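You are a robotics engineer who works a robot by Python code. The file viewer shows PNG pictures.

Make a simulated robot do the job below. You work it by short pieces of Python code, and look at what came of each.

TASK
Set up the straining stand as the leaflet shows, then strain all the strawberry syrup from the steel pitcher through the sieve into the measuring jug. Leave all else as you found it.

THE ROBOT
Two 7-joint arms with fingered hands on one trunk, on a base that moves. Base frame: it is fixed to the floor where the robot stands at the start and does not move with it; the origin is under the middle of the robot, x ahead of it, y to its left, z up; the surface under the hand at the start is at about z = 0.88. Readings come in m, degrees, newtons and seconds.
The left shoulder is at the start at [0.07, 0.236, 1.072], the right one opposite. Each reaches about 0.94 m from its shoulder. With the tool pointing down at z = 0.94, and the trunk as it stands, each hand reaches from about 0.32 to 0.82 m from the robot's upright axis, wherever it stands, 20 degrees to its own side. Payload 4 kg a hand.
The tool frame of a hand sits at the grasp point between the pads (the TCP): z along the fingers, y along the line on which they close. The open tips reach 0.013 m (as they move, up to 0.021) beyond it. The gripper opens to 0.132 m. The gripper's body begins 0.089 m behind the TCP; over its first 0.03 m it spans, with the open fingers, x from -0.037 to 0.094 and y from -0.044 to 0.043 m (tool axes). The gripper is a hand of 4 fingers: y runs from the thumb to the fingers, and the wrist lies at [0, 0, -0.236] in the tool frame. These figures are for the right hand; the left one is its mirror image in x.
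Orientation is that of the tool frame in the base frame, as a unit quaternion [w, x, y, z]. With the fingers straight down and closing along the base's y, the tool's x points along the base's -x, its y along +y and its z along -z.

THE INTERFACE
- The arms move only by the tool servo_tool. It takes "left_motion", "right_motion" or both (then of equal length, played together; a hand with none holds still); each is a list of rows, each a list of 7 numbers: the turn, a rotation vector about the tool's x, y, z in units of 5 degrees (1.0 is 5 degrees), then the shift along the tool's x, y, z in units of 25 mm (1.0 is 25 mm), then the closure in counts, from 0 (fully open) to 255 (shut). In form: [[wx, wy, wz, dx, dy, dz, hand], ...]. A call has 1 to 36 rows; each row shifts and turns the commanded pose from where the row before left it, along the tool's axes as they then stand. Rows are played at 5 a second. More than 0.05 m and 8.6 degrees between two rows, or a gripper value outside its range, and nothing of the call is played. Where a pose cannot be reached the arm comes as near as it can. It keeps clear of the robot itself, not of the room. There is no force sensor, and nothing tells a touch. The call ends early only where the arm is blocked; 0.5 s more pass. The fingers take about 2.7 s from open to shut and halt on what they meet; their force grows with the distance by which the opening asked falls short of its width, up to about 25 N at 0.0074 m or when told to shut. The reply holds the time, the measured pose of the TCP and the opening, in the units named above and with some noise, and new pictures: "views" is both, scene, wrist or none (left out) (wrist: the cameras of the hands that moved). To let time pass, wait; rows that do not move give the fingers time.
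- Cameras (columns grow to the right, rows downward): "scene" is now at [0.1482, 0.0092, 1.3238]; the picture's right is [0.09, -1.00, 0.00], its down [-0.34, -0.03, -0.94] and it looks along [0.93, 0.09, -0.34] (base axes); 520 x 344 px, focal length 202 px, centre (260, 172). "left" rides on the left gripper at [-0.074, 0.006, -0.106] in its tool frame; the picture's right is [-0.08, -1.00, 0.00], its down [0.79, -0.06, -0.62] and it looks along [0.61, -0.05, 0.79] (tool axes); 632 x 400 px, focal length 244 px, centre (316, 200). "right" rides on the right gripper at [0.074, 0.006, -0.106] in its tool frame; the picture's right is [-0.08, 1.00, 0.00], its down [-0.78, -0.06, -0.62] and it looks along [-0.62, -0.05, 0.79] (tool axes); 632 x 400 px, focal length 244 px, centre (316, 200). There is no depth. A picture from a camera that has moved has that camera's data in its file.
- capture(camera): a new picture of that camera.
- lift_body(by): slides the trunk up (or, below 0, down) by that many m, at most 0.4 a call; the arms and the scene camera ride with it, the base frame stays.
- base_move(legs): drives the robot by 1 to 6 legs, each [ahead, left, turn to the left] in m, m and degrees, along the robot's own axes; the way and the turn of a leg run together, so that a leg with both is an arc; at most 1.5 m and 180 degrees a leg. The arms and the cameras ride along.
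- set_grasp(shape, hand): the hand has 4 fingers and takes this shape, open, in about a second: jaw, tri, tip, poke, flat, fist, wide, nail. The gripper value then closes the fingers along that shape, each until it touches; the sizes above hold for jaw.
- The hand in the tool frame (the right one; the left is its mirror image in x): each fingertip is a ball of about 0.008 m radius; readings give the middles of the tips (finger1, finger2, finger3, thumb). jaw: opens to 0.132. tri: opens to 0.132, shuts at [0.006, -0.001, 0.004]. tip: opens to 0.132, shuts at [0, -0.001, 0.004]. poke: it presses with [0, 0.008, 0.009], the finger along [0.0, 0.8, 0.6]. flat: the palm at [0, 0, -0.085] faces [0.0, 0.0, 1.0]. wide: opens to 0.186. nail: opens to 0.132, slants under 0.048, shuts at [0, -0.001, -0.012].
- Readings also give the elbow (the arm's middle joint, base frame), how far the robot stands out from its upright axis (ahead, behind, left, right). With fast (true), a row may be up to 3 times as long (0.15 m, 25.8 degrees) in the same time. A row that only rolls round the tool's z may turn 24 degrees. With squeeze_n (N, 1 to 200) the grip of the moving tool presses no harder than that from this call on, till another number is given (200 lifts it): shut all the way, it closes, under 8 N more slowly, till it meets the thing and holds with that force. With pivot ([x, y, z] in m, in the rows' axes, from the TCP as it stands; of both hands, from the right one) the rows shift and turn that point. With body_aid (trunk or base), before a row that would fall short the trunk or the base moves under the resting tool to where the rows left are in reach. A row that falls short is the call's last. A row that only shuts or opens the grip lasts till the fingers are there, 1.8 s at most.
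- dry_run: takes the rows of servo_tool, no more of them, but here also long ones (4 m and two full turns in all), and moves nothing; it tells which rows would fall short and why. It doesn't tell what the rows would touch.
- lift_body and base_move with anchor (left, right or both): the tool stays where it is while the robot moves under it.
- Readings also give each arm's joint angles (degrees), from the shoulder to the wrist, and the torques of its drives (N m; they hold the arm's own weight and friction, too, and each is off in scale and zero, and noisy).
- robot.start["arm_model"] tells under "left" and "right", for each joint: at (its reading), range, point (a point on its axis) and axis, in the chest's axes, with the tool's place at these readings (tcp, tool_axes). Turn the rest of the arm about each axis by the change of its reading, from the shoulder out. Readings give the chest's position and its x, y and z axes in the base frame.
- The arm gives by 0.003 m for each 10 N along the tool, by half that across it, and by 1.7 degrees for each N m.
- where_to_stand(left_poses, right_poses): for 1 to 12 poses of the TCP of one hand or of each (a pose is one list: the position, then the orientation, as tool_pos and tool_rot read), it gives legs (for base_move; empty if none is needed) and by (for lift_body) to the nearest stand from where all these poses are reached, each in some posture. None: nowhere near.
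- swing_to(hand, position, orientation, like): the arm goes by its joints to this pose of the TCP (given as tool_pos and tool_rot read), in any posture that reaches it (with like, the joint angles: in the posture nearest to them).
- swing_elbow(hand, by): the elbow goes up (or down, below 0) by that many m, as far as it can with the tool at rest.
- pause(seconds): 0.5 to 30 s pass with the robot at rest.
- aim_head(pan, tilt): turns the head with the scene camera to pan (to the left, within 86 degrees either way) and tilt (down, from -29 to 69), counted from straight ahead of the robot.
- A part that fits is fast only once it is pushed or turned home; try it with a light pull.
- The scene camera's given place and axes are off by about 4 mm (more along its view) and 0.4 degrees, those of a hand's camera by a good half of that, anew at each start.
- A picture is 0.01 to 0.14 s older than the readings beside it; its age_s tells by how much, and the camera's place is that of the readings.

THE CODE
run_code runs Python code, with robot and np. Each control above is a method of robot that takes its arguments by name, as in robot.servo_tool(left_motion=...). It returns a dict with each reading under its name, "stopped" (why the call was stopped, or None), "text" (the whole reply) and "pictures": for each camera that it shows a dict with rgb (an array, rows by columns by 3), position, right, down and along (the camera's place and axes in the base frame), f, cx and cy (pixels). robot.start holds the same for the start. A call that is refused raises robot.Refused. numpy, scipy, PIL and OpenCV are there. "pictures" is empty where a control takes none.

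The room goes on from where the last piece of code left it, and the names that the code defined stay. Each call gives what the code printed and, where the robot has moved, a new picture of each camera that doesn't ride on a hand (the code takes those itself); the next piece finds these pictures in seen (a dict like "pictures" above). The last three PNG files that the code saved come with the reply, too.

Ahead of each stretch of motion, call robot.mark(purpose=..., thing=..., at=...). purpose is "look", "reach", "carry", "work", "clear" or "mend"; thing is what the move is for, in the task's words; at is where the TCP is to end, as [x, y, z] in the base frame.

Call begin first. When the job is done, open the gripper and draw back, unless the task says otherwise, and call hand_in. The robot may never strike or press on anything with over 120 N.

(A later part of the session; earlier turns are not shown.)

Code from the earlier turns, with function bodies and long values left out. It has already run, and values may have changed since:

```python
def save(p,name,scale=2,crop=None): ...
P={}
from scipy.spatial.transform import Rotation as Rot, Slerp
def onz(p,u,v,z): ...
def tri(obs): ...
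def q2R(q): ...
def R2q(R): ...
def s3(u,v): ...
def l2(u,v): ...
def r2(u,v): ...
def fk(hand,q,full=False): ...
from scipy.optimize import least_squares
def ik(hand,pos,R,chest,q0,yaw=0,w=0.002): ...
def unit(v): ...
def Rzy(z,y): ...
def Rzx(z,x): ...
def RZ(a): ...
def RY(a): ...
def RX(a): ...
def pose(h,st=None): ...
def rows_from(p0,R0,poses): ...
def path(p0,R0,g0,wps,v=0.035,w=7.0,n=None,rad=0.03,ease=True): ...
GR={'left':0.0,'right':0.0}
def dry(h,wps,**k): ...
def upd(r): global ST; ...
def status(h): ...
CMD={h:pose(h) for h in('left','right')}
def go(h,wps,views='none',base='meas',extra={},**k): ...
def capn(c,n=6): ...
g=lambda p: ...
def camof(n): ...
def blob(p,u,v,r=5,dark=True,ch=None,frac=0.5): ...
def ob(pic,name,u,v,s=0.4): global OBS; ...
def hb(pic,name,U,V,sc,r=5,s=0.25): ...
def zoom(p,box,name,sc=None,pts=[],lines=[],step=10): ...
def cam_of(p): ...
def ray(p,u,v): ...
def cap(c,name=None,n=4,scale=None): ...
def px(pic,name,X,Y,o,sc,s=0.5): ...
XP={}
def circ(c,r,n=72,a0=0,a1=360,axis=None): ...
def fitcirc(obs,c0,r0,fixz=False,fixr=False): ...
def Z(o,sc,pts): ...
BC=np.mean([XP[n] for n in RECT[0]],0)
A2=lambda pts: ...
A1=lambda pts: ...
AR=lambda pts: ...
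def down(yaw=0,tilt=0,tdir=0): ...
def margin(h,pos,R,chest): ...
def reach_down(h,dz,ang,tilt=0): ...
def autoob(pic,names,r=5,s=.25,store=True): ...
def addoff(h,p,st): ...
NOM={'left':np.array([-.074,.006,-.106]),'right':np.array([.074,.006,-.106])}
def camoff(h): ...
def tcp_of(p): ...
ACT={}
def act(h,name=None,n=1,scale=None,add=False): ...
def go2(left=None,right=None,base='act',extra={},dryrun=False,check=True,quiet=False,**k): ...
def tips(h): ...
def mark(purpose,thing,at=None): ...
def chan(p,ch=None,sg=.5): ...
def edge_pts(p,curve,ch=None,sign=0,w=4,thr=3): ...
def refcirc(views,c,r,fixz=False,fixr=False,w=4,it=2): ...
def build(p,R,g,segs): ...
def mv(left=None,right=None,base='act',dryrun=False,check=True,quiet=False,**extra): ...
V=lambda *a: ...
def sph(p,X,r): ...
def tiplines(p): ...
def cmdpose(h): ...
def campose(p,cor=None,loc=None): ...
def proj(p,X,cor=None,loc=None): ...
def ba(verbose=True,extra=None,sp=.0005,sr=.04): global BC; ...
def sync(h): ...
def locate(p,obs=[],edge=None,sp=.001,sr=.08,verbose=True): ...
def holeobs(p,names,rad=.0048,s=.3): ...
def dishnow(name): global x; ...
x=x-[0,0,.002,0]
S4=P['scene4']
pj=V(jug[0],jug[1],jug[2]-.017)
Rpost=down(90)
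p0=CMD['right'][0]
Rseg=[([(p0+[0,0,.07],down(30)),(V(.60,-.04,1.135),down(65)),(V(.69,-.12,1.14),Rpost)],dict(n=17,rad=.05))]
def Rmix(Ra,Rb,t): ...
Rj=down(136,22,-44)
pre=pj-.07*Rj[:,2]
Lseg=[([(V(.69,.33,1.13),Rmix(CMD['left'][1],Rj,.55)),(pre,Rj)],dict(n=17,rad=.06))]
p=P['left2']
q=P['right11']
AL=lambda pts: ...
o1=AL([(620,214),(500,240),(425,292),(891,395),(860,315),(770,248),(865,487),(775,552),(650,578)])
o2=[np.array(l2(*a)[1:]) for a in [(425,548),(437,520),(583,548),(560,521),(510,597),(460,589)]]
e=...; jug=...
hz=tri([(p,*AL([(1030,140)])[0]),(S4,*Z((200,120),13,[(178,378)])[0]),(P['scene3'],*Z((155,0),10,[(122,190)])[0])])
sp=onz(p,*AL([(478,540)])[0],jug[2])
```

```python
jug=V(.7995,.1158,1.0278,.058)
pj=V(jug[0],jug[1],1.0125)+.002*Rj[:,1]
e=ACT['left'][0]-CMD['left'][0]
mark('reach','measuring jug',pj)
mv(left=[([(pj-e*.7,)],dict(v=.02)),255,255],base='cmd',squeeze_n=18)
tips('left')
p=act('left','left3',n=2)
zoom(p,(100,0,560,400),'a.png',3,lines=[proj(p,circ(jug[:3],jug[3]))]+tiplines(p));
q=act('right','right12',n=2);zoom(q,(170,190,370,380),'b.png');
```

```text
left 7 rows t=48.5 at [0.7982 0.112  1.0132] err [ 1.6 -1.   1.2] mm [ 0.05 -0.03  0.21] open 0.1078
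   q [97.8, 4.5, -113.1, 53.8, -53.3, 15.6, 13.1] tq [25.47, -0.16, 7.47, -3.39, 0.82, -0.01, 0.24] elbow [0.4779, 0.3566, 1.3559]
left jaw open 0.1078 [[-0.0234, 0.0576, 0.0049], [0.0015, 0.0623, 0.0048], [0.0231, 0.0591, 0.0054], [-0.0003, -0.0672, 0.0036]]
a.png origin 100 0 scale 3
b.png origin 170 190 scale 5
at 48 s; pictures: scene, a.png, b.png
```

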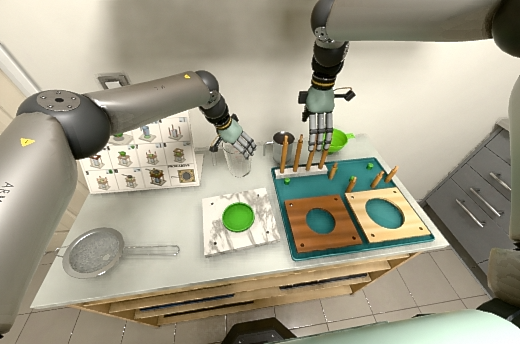

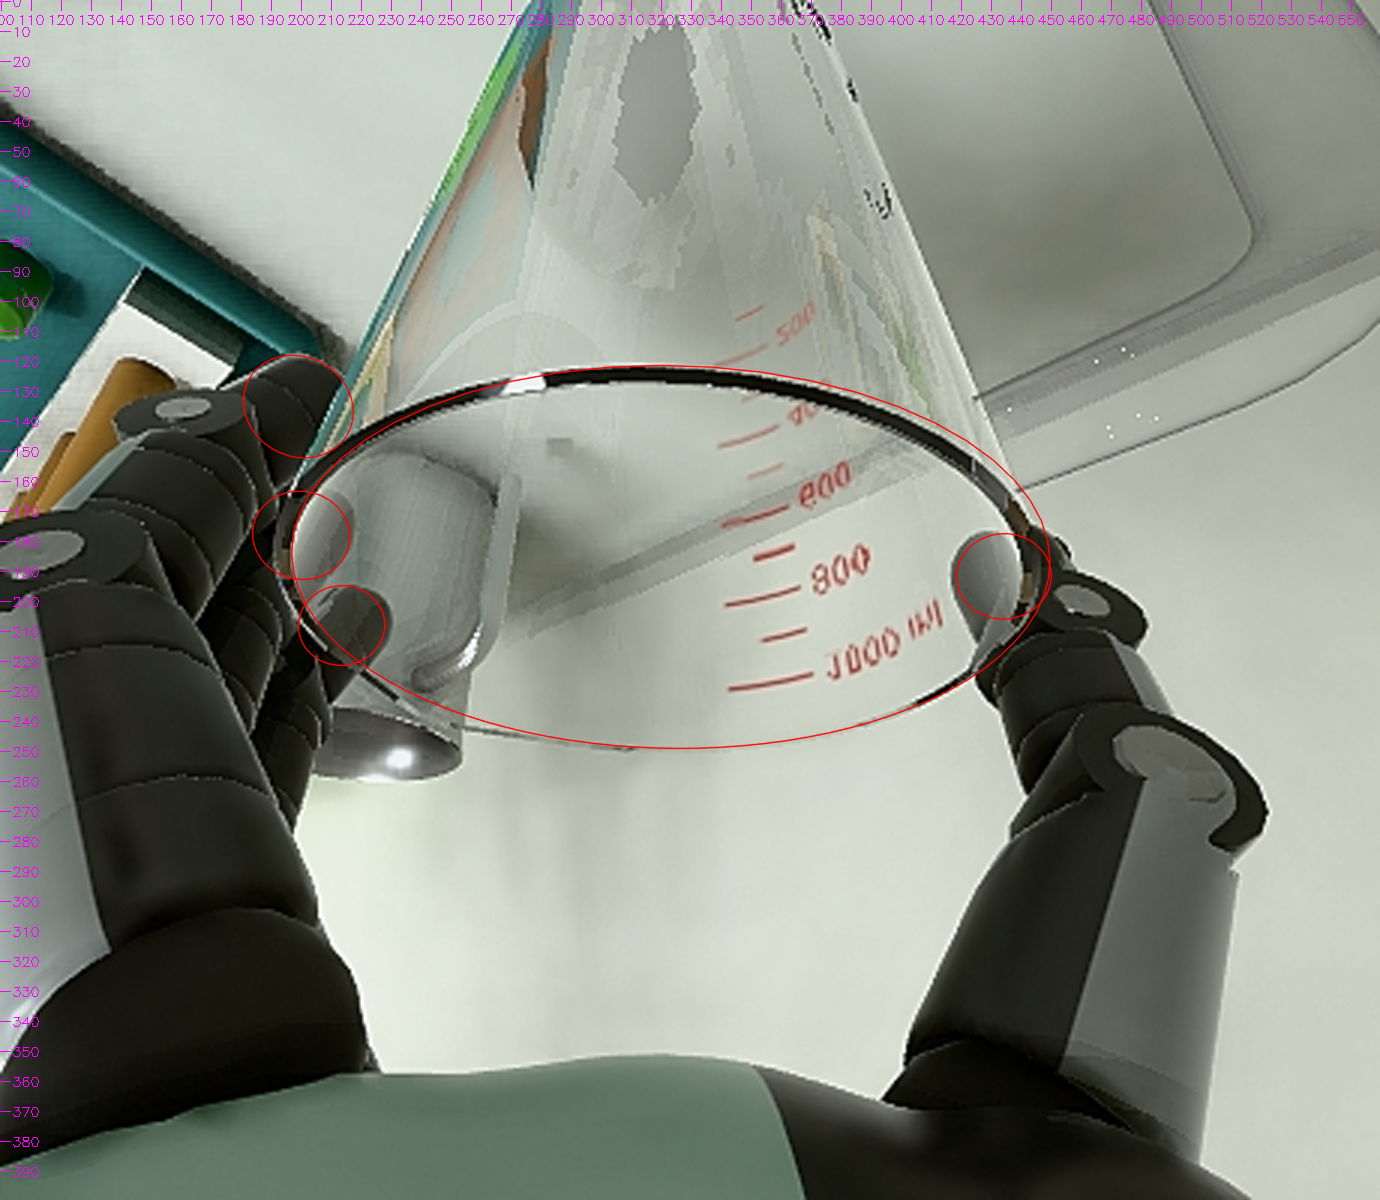

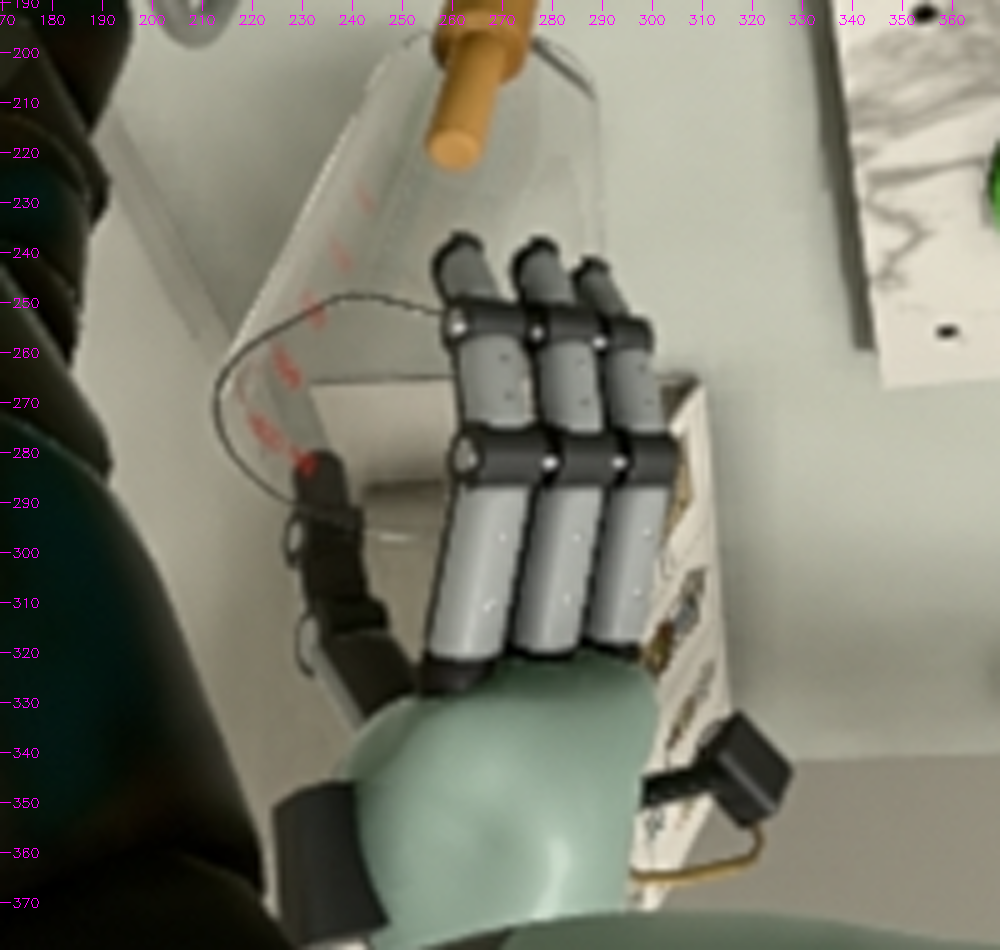

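```python
p=P['left3']
jg,e=fitcirc([(p,AL([(640,365),(400,409),(273,545),(1044,565),(970,455),(850,400),(930,700),(620,750)]))],jug[:3],jug[3],fixz=True);print(jg,e)
tp,tR=ACT['left']; jT=tR.T@(jg[:3]-tp); jax=tR.T@V(0,0,1)
Rj2=RZ(2.5)@CMD['left'][1]
e=ACT['left'][0]-CMD['left'][0]
tgt=V(BC[0],BC[1],jug[2]+(.929-.8835))-Rj2@jT-e
p0=CMD['left'][0]
mark('carry','measuring jug',tgt-[0,0,.02])
mv(left=[([(p0+[-.004,0,.065],),(tgt+[0,0,.02],Rj2),(tgt,)],dict(v=.028,rad=.03)),255],base='cmd')
tips('left')
p=act('left','left4',n=2);q=act('right','right13',n=2);s=cap('scene','scene6')
tp,tR=ACT['left'];jc=tp+tR@jT;jb=jc-(tR@jax)*.1443;print(jc,jb)
zoom(p,(100,0,560,300),'a.png',3,lines=[proj(p,circ(jc,jg[3]))])
zoom(q,(330,160,470,330),'b.png',lines=[proj(q,circ(jb,.0444))])
zoom(s,(190,160,290,260),'c.png',lines=[proj(s,circ(jb,.0444))]);
```

```text
[0.7996 0.1133 1.0278 0.0594] 0.5459035348174165
left 15 rows t=52.5 at [0.5485 0.1344 1.0559] err [ 0.5 -0.1 -1.7] mm [-0.02  0.12 -0.08] open 0.1045
   q [106.1, 26.9, -102.9, 120.9, -64.3, -7.9, 51.8] tq [17.39, -1.33, 9.81, -2.24, 0.55, -0.47, 0.3] elbow [0.4432, 0.4879, 1.406]
left jaw open 0.1045 [[-0.0234, 0.0576, 0.0049], [-0.0002, 0.0623, 0.005], [0.0232, 0.0575, 0.0046], [-0.0003, -0.0627, 0.0041]]
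[0.5499 0.1358 1.0705] [0.5495 0.1356 0.9262]
a.png origin 100 0 scale 3
b.png origin 330 160 scale 6
c.png origin 190 160 scale 11
at 53 s; pictures: scene, a.png, b.png, c.png
```

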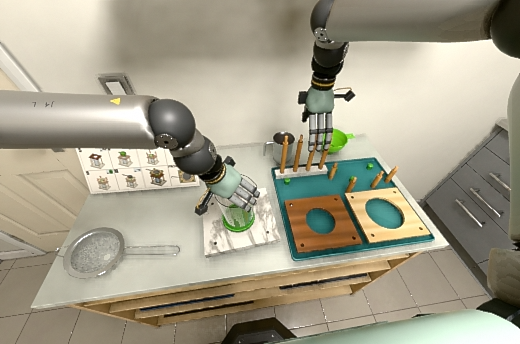

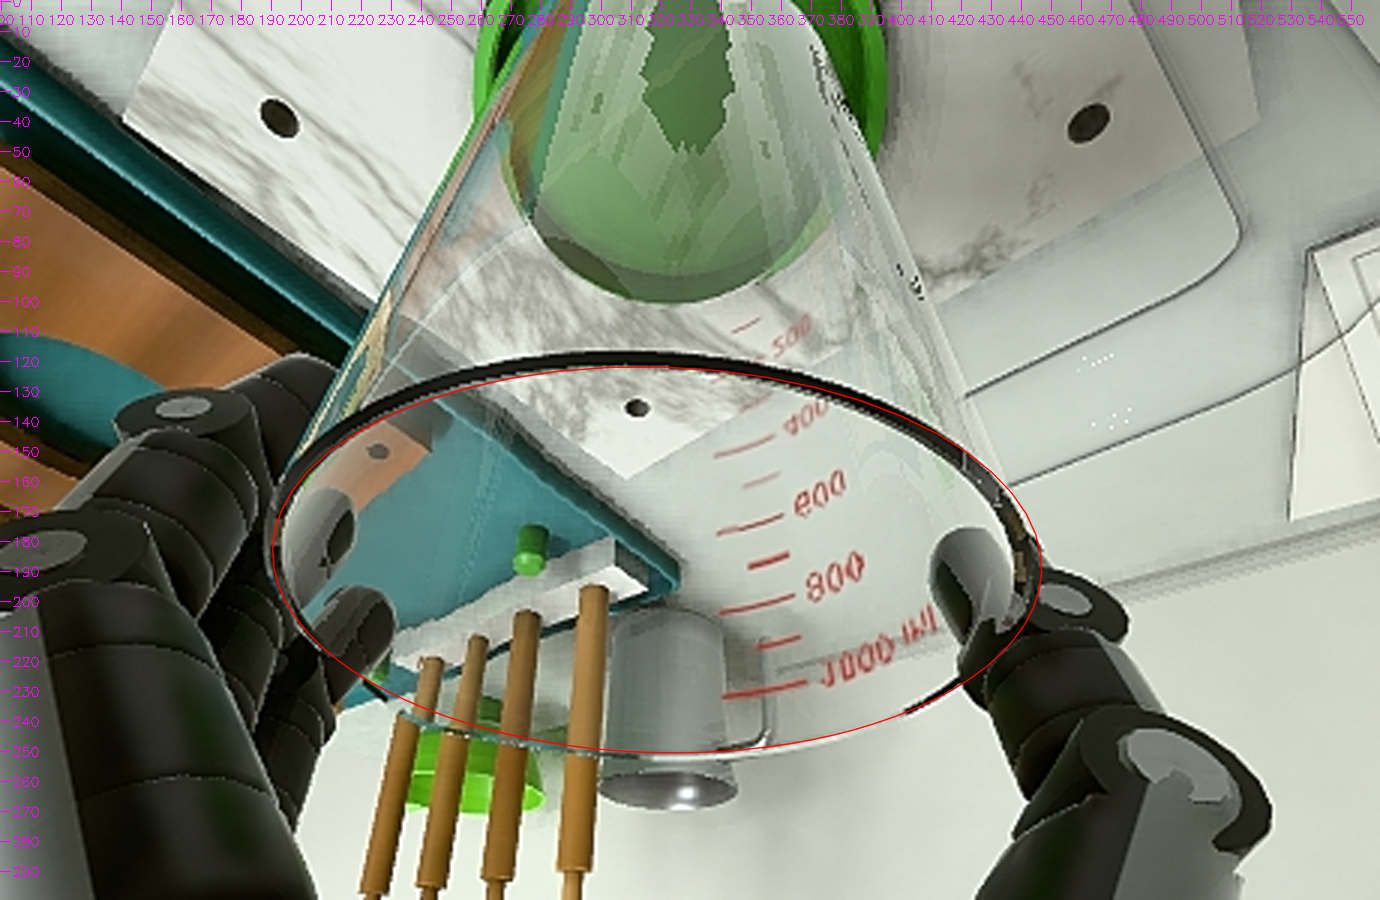

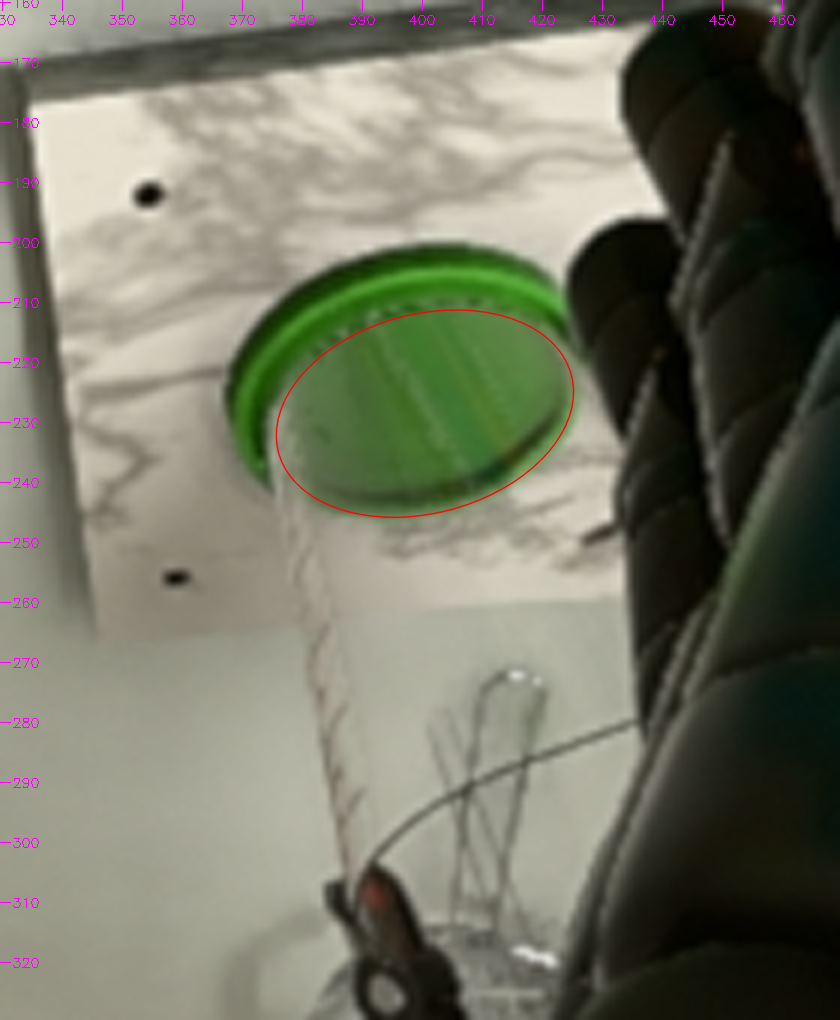

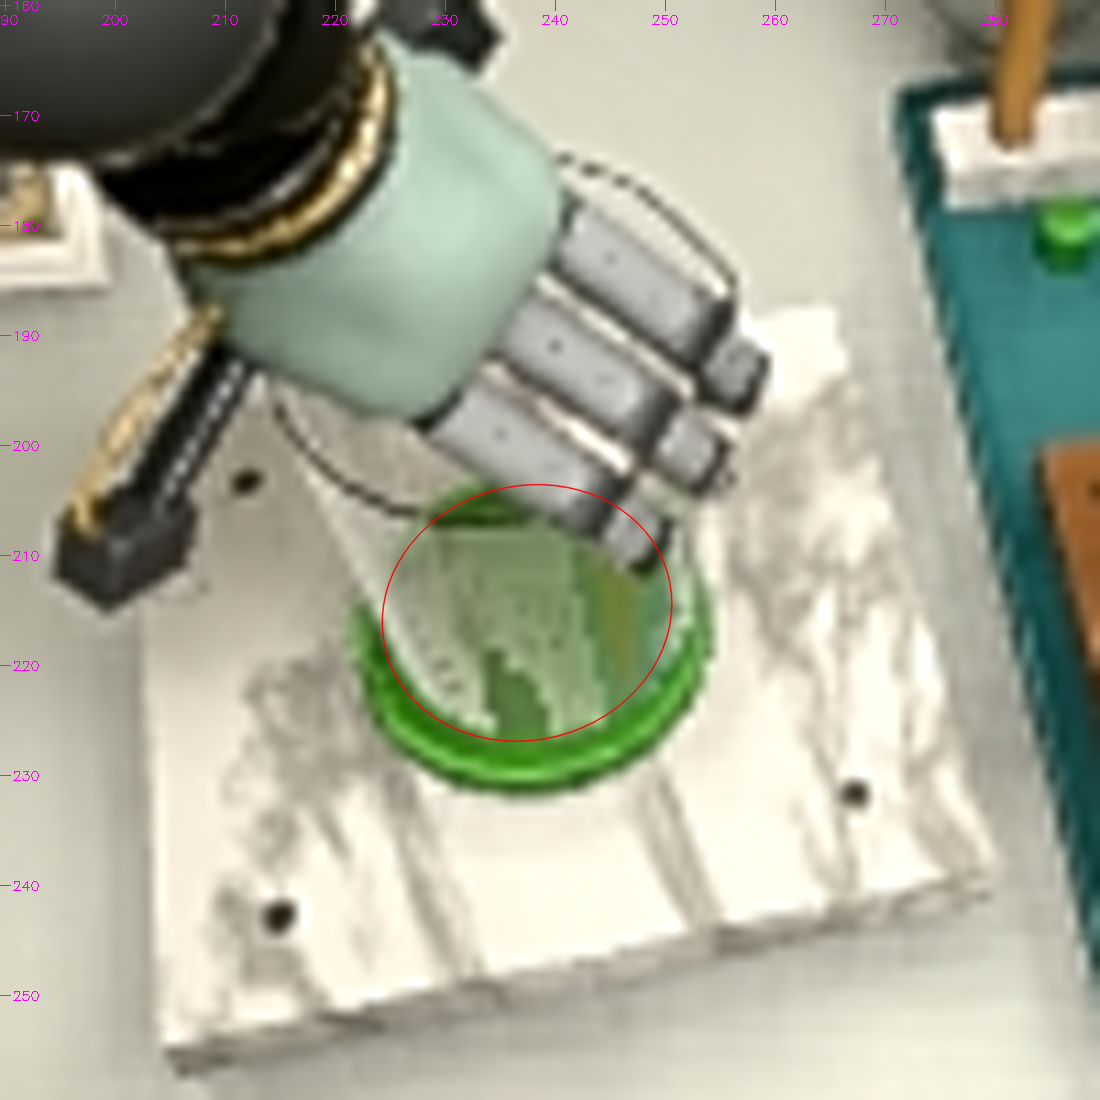

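```python
p=P['left4']
for n,(X,uv,s_) in zip(['bNR','bFR','bFL'],holeobs(p,['bNR','bFR','bFL'])): print(n,uv-proj(p,X)); ob('left4',n,*uv,.3)
q=P['right11']
for n,(X,uv,s_) in zip(['bFR','bFL','dFL','dNL'],holeobs(q,['bFR','bFL'])+holeobs(q,['dFL','dNL'],.006,.4)): ob('right11',n,*uv,.3)
p0=CMD['left'][0]
mv(left=[([(p0+[.0005,0,-.0195],)],dict(n=4))],base='cmd')
p=act('left','left5',n=2);q=act('right','right13',n=2)
zoom(p,(100,0,560,300),'a.png',3)
zoom(q,(330,160,470,330),'b.png',lines=[proj(q,circ([BC[0],BC[1],.9075],.045))]);
```

```text
bNR [ 2.6022 -3.0454]
bFR [ 2.1304 -2.7389]
bFL [ 4.6728 -3.3331]
left 4 rows t=53.6 at [0.5508 0.1344 1.0394] err [ 2.2 -0.1  1.4] mm [-0.04  0.09 -0.02] open 0.1044
   q [104.1, 26.7, -104.0, 120.1, -63.2, -10.2, 50.6] tq [16.16, -1.56, 7.78, -0.74, 0.17, 0.12, 0.18] elbow [0.4394, 0.4862, 1.3934]
a.png origin 100 0 scale 3
b.png origin 330 160 scale 6
at 54 s; pictures: scene, a.png, b.png
```

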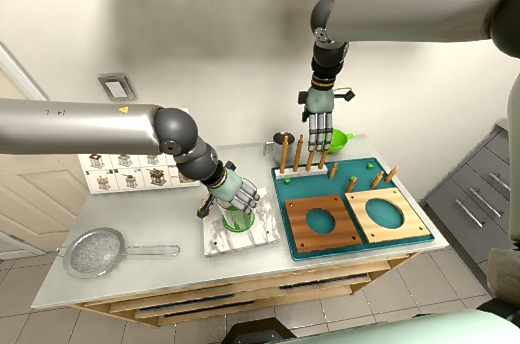

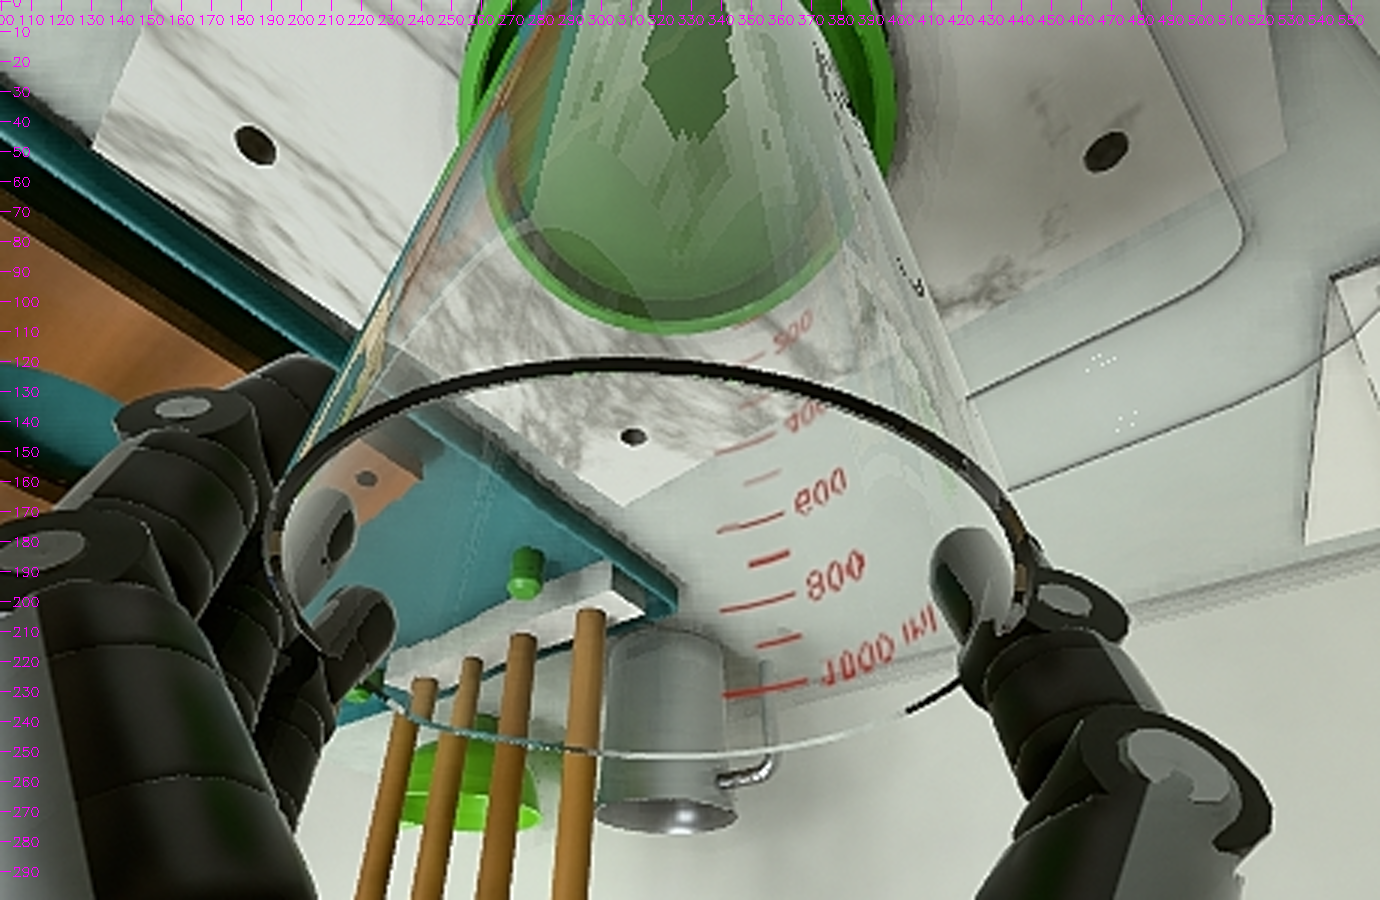

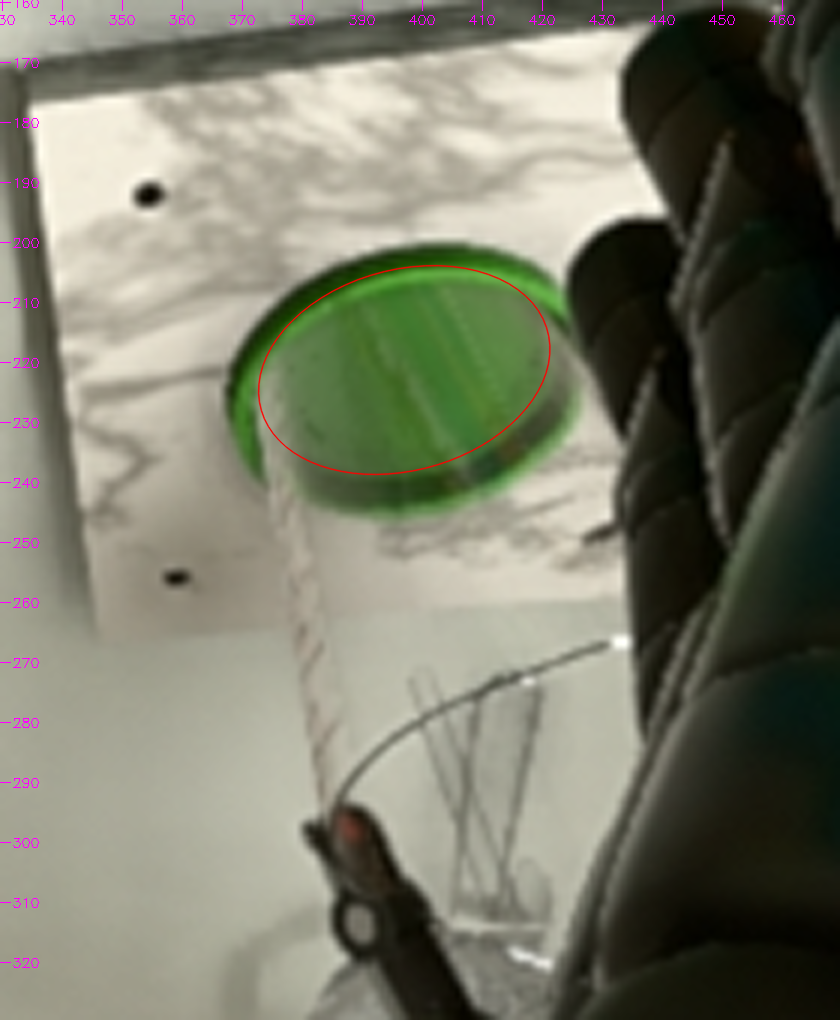

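```python
p=P['left5']
for n,(X,uv,s_) in zip(['bNR','bFR','bFL'],holeobs(p,['bNR','bFR','bFL'])): ob('left5',n,*uv,.3)
p0,R0_=CMD['left']
Robs=down(100,22,-80)
pobs=V(.50,.46,1.10)-Robs@NOM['left']; print(pobs)
mark('clear','measuring jug',pobs)
mv(left=[0,([(p0-.07*R0_[:,2],),(V(.52,.27,1.11),Rmix(R0_,Robs,.7)),(pobs,Robs)],dict(v=.032,rad=.04))],base='cmd')
r=upd(robot.set_grasp(shape='tri',hand='right'));GR['right']=0;tips('right')
p=act('left','left6',n=3);q=act('right','right14',n=2)
for n,(X,uv,s_) in zip(['bNL','bNR','bFR','bFL'],holeobs(p,['bNL','bNR','bFR','bFL'])): print(n,uv-proj(p,X)); ob('left6',n,*uv,.3)
save(p,'a.png',2);save(q,'b.png',2)
```

```text
[0.5247 0.3544 1.0294]
left 13 rows t=58.5 at [0.5235 0.3515 1.0295] err [-1.2 -2.9  0. ] mm [-0.13  0.09 -0.05] open 0.1314
   q [106.0, 65.7, -109.7, 120.6, -62.1, 12.3, -23.5] tq [13.37, -4.66, 9.21, -1.09, 0.61, 0.3, 0.2] elbow [0.2916, 0.6662, 1.3606]
right tri open 0.1314 [[0.0226, 0.0739, 0.0053], [0.0, 0.0742, 0.0055], [-0.0222, 0.1012, -0.0108], [-0.0003, -0.0745, 0.0041]]
bNL [ 1.8343 -1.8684]
bNR [ 1.3388 -1.2862]
bFR [ 1.331  -0.8424]
bFL [ 1.9934 -1.3597]
at 59 s; pictures: scene, a.png, b.png
```

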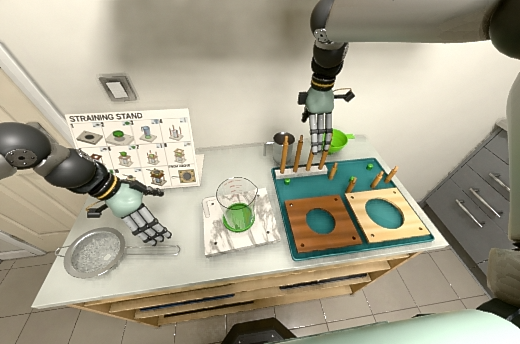

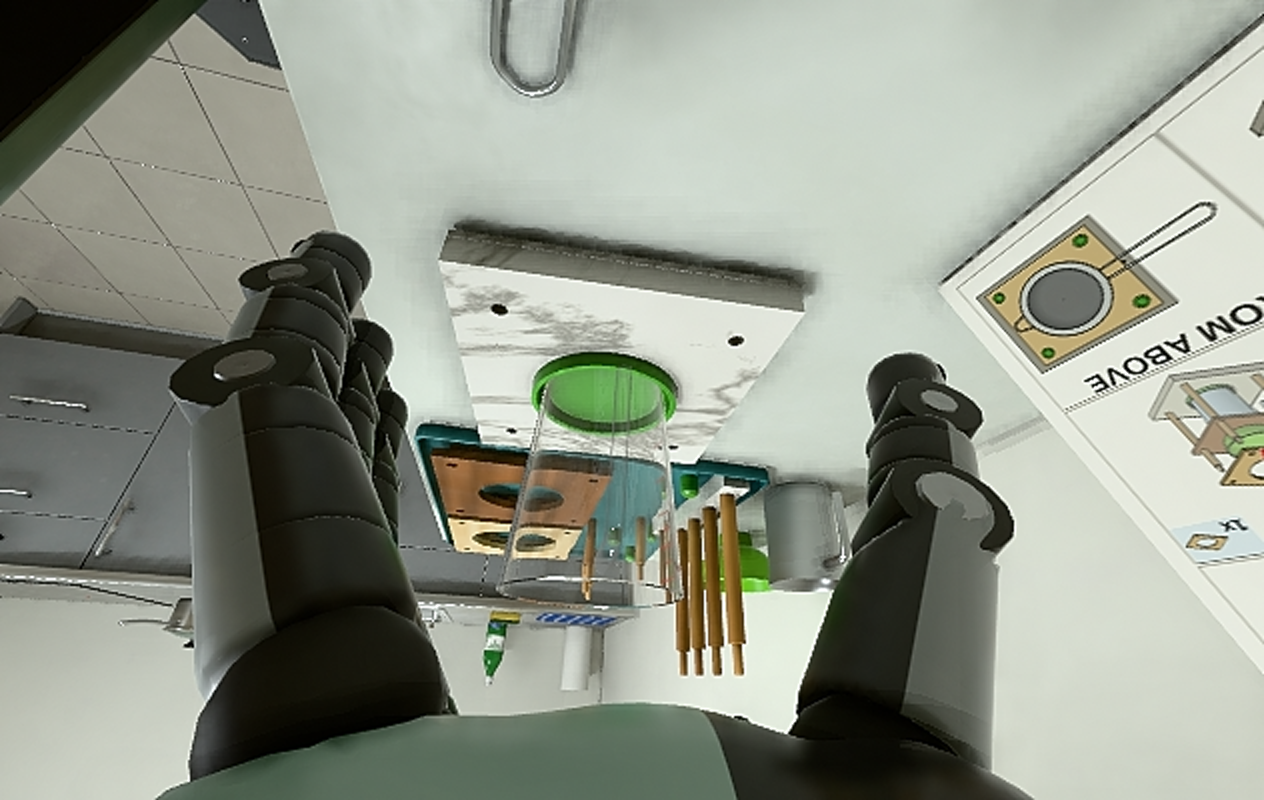

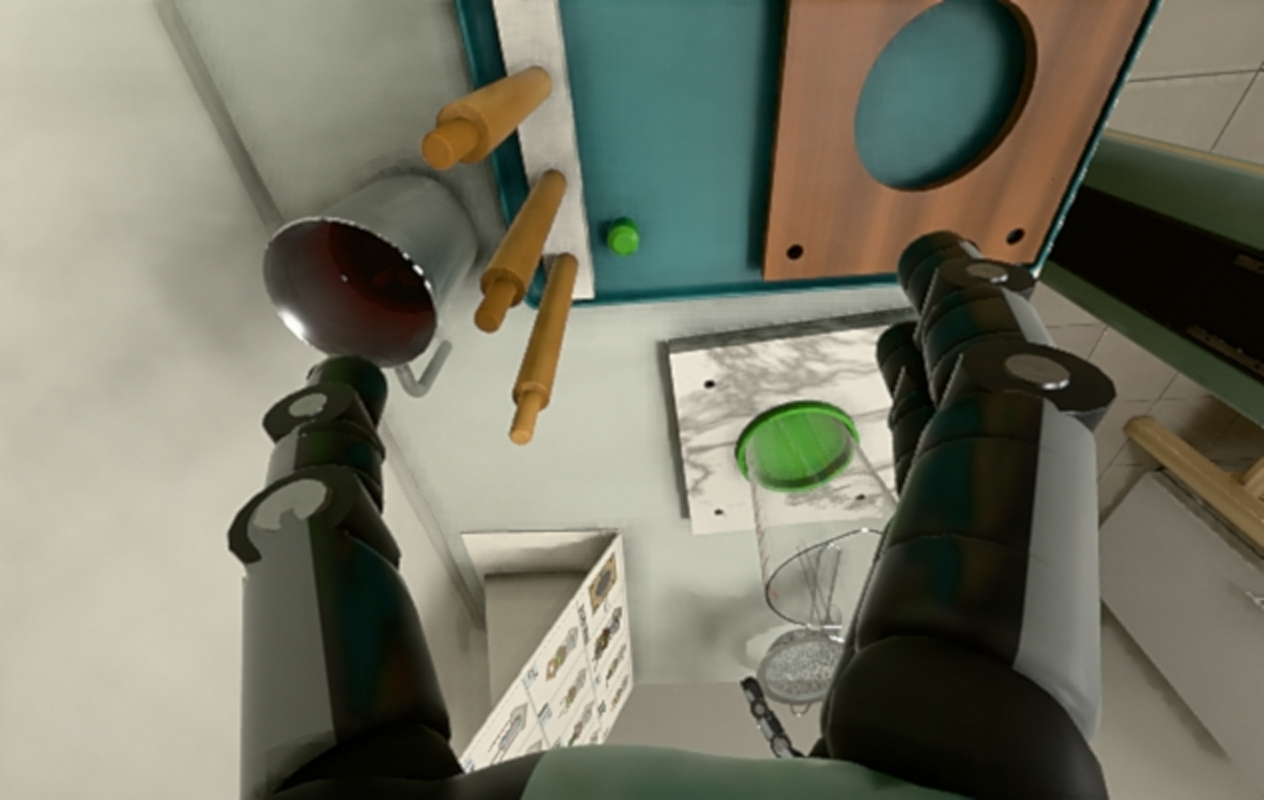

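```python
ba(sp=.0009,sr=.06)
ORG=[1,0,-1]
def cyl_edges(p,A,B,r,n=12,w=3,ch=ORG,sign=-1,thr=4):
    o,M=campose(p); A=np.array(A,float);B=np.array(B,float); ax=unit(B-A); out=[]
    for sgn in(1,-1):
        C=A+np.linspace(0,1,n)[:,None]*(B-A); v=(C[0]-o); v=v-ax*(v@ax); dist=np.linalg.norm(v); v/=dist; s_=np.cross(ax,v)
        E=C+r*(sgn*s_*np.sqrt(1-(r/dist)**2)-v*r/dist)
        cur=proj(p,E); cc=proj(p,C); T=unit(cur[-1]-cur[0]); N=np.array([T[1],-T[0]])
        if (cur[0]-cc[0])@N<0: cur=cur[::-1]
        out+=edge_pts(p,cur,ch,sign,w,thr)
    return out
def fitcyl(views,A,B,r,segs,w=3,it=3,prior=.004,tiltprior=None,verbose=False):
    """axis through A and B (their z stay); segs: per view list of (z0,z1,r)"""
    A=np.array(A,float);B=np.array(B,float); A0,B0=A.copy(),B.copy(); dr=np.zeros(len(views))
    at=lambda z,A,B:A+(B-A)*(z-A[2])/(B[2]-A[2])
    for i in range(it):
        data=[]
        for k,(p,sg) in enumerate(zip(views,segs)):
            for z0,z1,rr in sg:
                pts=cyl_edges(p,at(z0,A,B),at(z1,A,B),rr,n=max(4,int(abs(z1-z0)/.005)),w=w if i==0 else min(w,2))
                if not pts: continue
                pts=np.array(pts); o,M=campose(p); d=np.c_[(pts[:,0]+.5-p['cx'])/p['f'],(pts[:,1]+.5-p['cy'])/p['f'],np.ones(len(pts))]@M.T
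                sc=p['f']/np.linalg.norm(at((z0+z1)/2,A,B)-o); data.append((k,o,d,rr,sc,pts))
        def f(x):
            a=np.r_[x[:2],A[2]];b=np.r_[x[2:4],B[2]];ax=unit(b-a);res=[]
            for k,o,d,rr,sc,_ in data:
                nn=np.cross(d,ax);nn/=np.linalg.norm(nn,axis=1)[:,None]
                res+=list(((np.abs(nn@(a-o))-rr)*sc-x[4+k])/.3/np.sqrt(len(d)/8))
            res+=list((x[:2]-A0[:2])/prior)+list((x[2:4]-B0[:2])/prior)+list(x[4:]/.4)
            if tiltprior: res+=list(ax[:2]/np.radians(tiltprior))
            return np.array(res)
        s=least_squares(f,np.r_[A[:2],B[:2],dr],x_scale=np.r_[[1e-3]*4,np.ones(len(dr))],loss='cauchy',f_scale=1)
        A[:2]=s.x[:2];B[:2]=s.x[2:4];dr=s.x[4:]
    sd=np.sqrt(np.diag(np.linalg.pinv(s.jac.T@s.jac)))[:4]*1000
    if verbose: print('  n',[len(d_[2]) for d_ in data],'bias',dr.round(2),'sd',sd.round(2))
    return A,B,data
def cyl_lines(p,A,B,segs):
    at=lambda z:A+(B-A)*(z-A[2])/(B[2]-A[2]); L=[];ax=unit(A-B)
    for z0,z1,r in segs: L+=[proj(p,circ(at(z0),r,30,axis=ax)),proj(p,circ(at(z1),r,30,axis=ax))]
    return L
q=P['right14'];locate(q,holeobs(q,['bFR','bFL','bNL'])+holeobs(q,['dFL','dNL'],.006,.4))
POST={}
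for i in(1,2,3,4):
    t=XP['p%dt'%i].copy();t[0]-=.002
    vs=[P['right0'],P['right2'],P['left4'],P['left5']]+([q] if i<4 else [])
    if i==1: vs=vs[1:]
    A,B,data=fitcyl(vs,[t[0],t[1],1.06],[t[0],t[1],.912],.008,[[(.925,1.05,.008)]]*len(vs),w=5,verbose=True)
    POST[i]=(A,B);print(i,A,B)
L_=sum([cyl_lines(q,*POST[i],[(.912,1.062,.008),(1.062,1.09,.0047)]) for i in(1,2,3)],[])
zoom(q,(190,20,320,235),'a.png',lines=L_)
q=P['right2'];L_=sum([cyl_lines(q,*POST[i],[(.912,1.062,.008),(1.062,1.09,.0047)]) for i in(1,2,3,4)],[])
zoom(q,(220,180,440,350),'b.png',lines=L_);
```

```text
left0 loc [ 0.8 -0.7  0.2] [-0.02 -0.03  0.  ] rms 0.18 max 0.50
left4 loc [ 0.3 -0.1  0.4] [-0.02 -0.02 -0.  ] rms 0.27 max 0.57
left5 loc [-0.3 -0.7 -0.3] [-0.02 -0.01 -0.01] rms 0.21 max 0.43
left6 loc [-0.3 -0.   0. ] [0.01 0.02 0.01] rms 0.13 max 0.30
right0 loc [0.1 0.3 0.1] [0.02 0.   0.04] rms 0.08 max 0.17
right11 loc [ 0.5  0.6 -0.4] [ 0.   -0.02 -0.02] rms 0.07 max 0.11
right2 loc [-0.6  0.4 -0.3] [ 0.    0.01 -0.01] rms 0.11 max 0.20
right3 loc [-0.3  0.2 -0. ] [0.   0.   0.01] rms 0.26 max 0.43
right6 loc [-0.  -0.2  0.2] [ 0.   -0.01 -0.  ] rms 0.12 max 0.16
scene1 loc [-0.1  0.1  0.5] [ 0.   -0.01 -0.01] rms 0.14 max 0.45
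scene2 loc [ 0.2 -0.   0.2] [-0.   -0.01 -0.  ] rms 0.21 max 0.65
scene3 loc [ 0.1 -0.  -0.3] [ 0.   -0.    0.02] rms 0.07 max 0.14
scene4 loc [-0.2  0.   0. ] [ 0.    0.01 -0.01] rms 0.12 max 0.24
scene5 loc [-0.1 -0.  -0.2] [ 0.    0.01 -0.01] rms 0.06 max 0.11
left0 recess [ 0.1  0.   0.  -0.1  0.  -0.1  0.3  0.  -0.   0.1 -0.  -0.  -0.2  0.3]
right6 recess [ 0.3  0.1 -0.3 -0.1 -0.2]
right2 recess [ 0.   0.2  0.2  0.2 -0.1 -0.1]
scene [-1.  -2.3 -1.2] [0.07 0.12 0.13] +- [1.1 1.2 1.1]
left [-0.8 -0.6 -2.3] [-0.08 -0.01 -0.05] +- [0.8 1.1 1. ]
right [ 1.7 -2.   2.2] [ 0.    0.19 -0.05] +- [0.8 1.  1.2]
BC [0.5506 0.1362 0.9081] recess r 0.05576405974737714
loc [-0.1  0.7  0.4] [0.05 0.01 0.05] res [(-0.2, -0.0), (-0.1, -0.0), (1.7, -0.1), (-0.0, 0.1), (-0.2, 0.1)]
  n [50, 50, 50, 50] bias [0.19 0.38 0.38 0.39] sd [0.27 0.26 0.31 0.28]
1 [ 0.737  -0.0569  1.06  ] [ 0.7377 -0.0574  0.912 ]
  n [50, 50, 50, 49, 50] bias [0.38 0.4  0.24 0.24 0.69] sd [0.3  0.21 0.34 0.24]
2 [ 0.7373 -0.1121  1.06  ] [ 0.7369 -0.1126  0.912 ]
  n [50, 50, 45, 44, 45] bias [-0.04  0.06  0.26  0.26  0.72] sd [0.46 0.2  0.58 0.24]
3 [ 0.7365 -0.1675  1.06  ] [ 0.7376 -0.1669  0.912 ]
  n [50, 50, 41, 45] bias [-0.04  0.1  -0.05 -0.05] sd [0.61 0.36 0.8  0.41]
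4 [ 0.7371 -0.2228  1.06  ] [ 0.7357 -0.2219  0.912 ]
a.png origin 190 20 scale 5
b.png origin 220 180 scale 6
at 59 s; pictures: a.png, b.png
```

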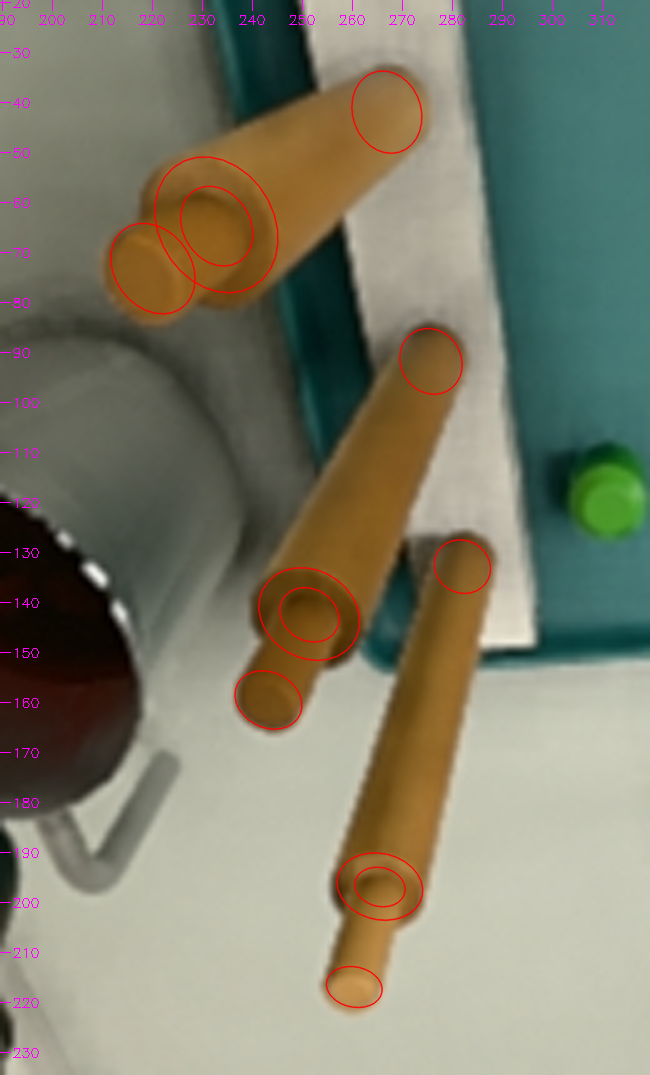

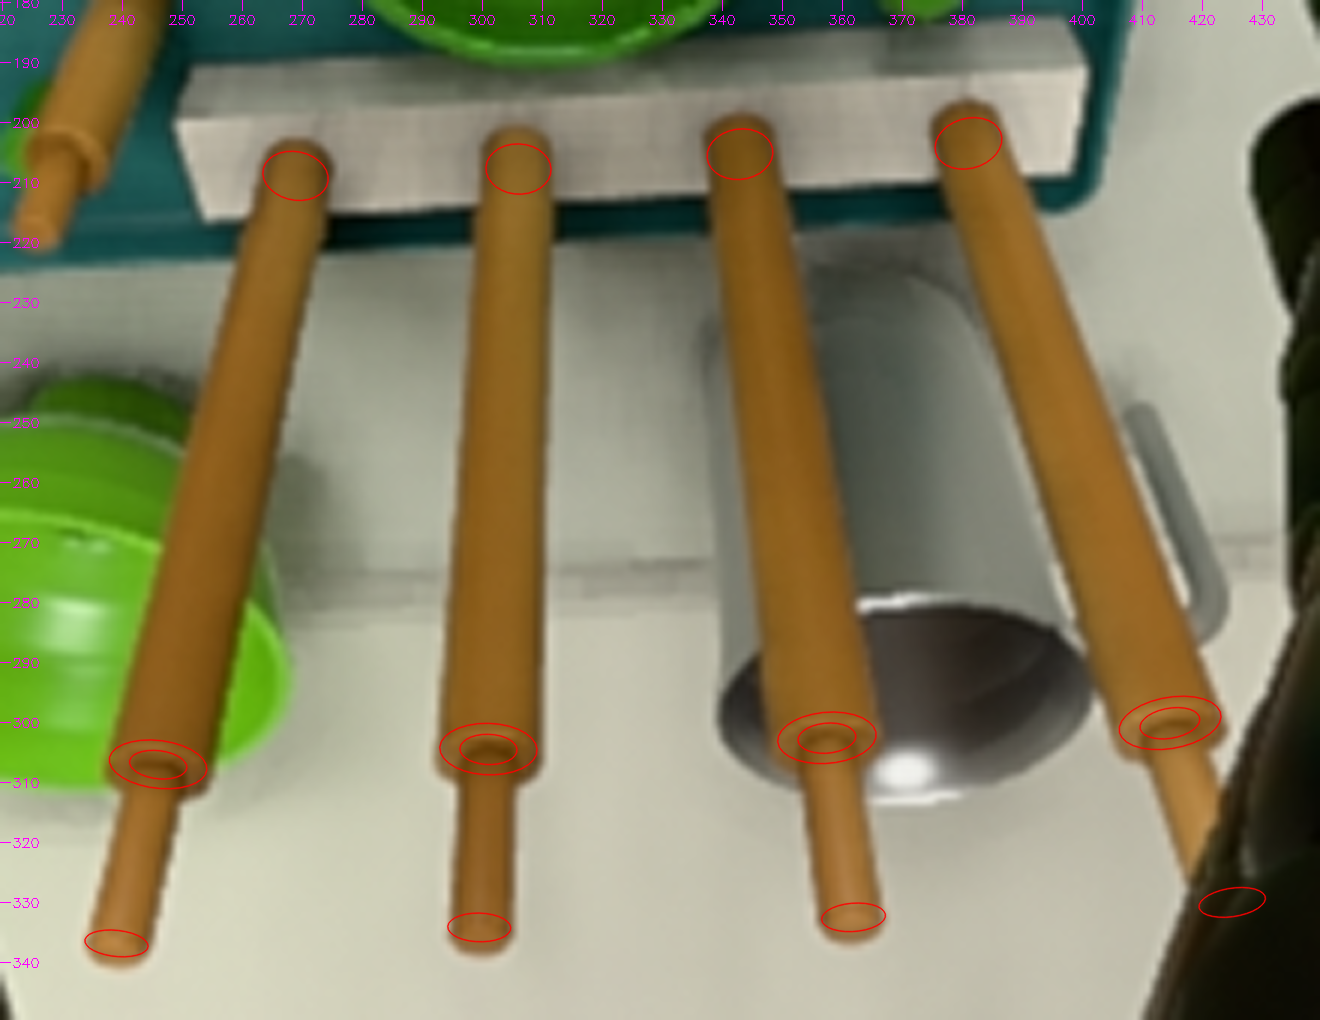

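```python
def aim(h,p):
    """command that should bring the real TCP to p, given the present offset"""
    return np.array(p,float)-(ACT[h][0]-CMD[h][0])
sync('right');act('right');print(ACT['right'][0]-CMD['right'][0])
A=POST[1][0]
mark('reach','long post',[A[0],A[1],1.059])
mv(right=[([(aim('right',[A[0],A[1],1.125]),Rpost,150),(aim('right',[A[0],A[1],1.095]),Rpost,170)],dict(n=8,rad=.02))],base='cmd')
tips('right')
q=act('right','right15',n=2)
L_=sum([cyl_lines(q,*POST[i],[(.908,1.064,.008),(1.064,1.0915,.0047)]) for i in(1,2)],[])
zoom(q,(180,0,500,330),'a.png',lines=L_+tiplines(q));
p=act('left','left7',n=2);zoom(p,(300,230,430,380),'b.png');
```

```text
[-0.0024  0.0001  0.0008]
right 8 rows t=61.5 at [ 0.7396 -0.0584  1.0964] err [ 0.3 -1.5  2.2] mm [-0.15 -0.08 -0.05] open 0.0534
   q [115.2, 10.1, -134.3, 59.0, -68.1, 40.7, -42.7] tq [26.25, 0.55, 5.42, -6.98, 0.08, -0.05, 0.13] elbow [0.4519, -0.1517, 1.4505]
right tri open 0.0534 [[0.0234, 0.031, 0.005], [0.0003, 0.0312, 0.006], [-0.0229, 0.1031, -0.0116], [0.0001, -0.0402, 0.0039]]
a.png origin 180 0 scale 3
b.png origin 300 230 scale 7
at 62 s; pictures: scene, a.png, b.png
```

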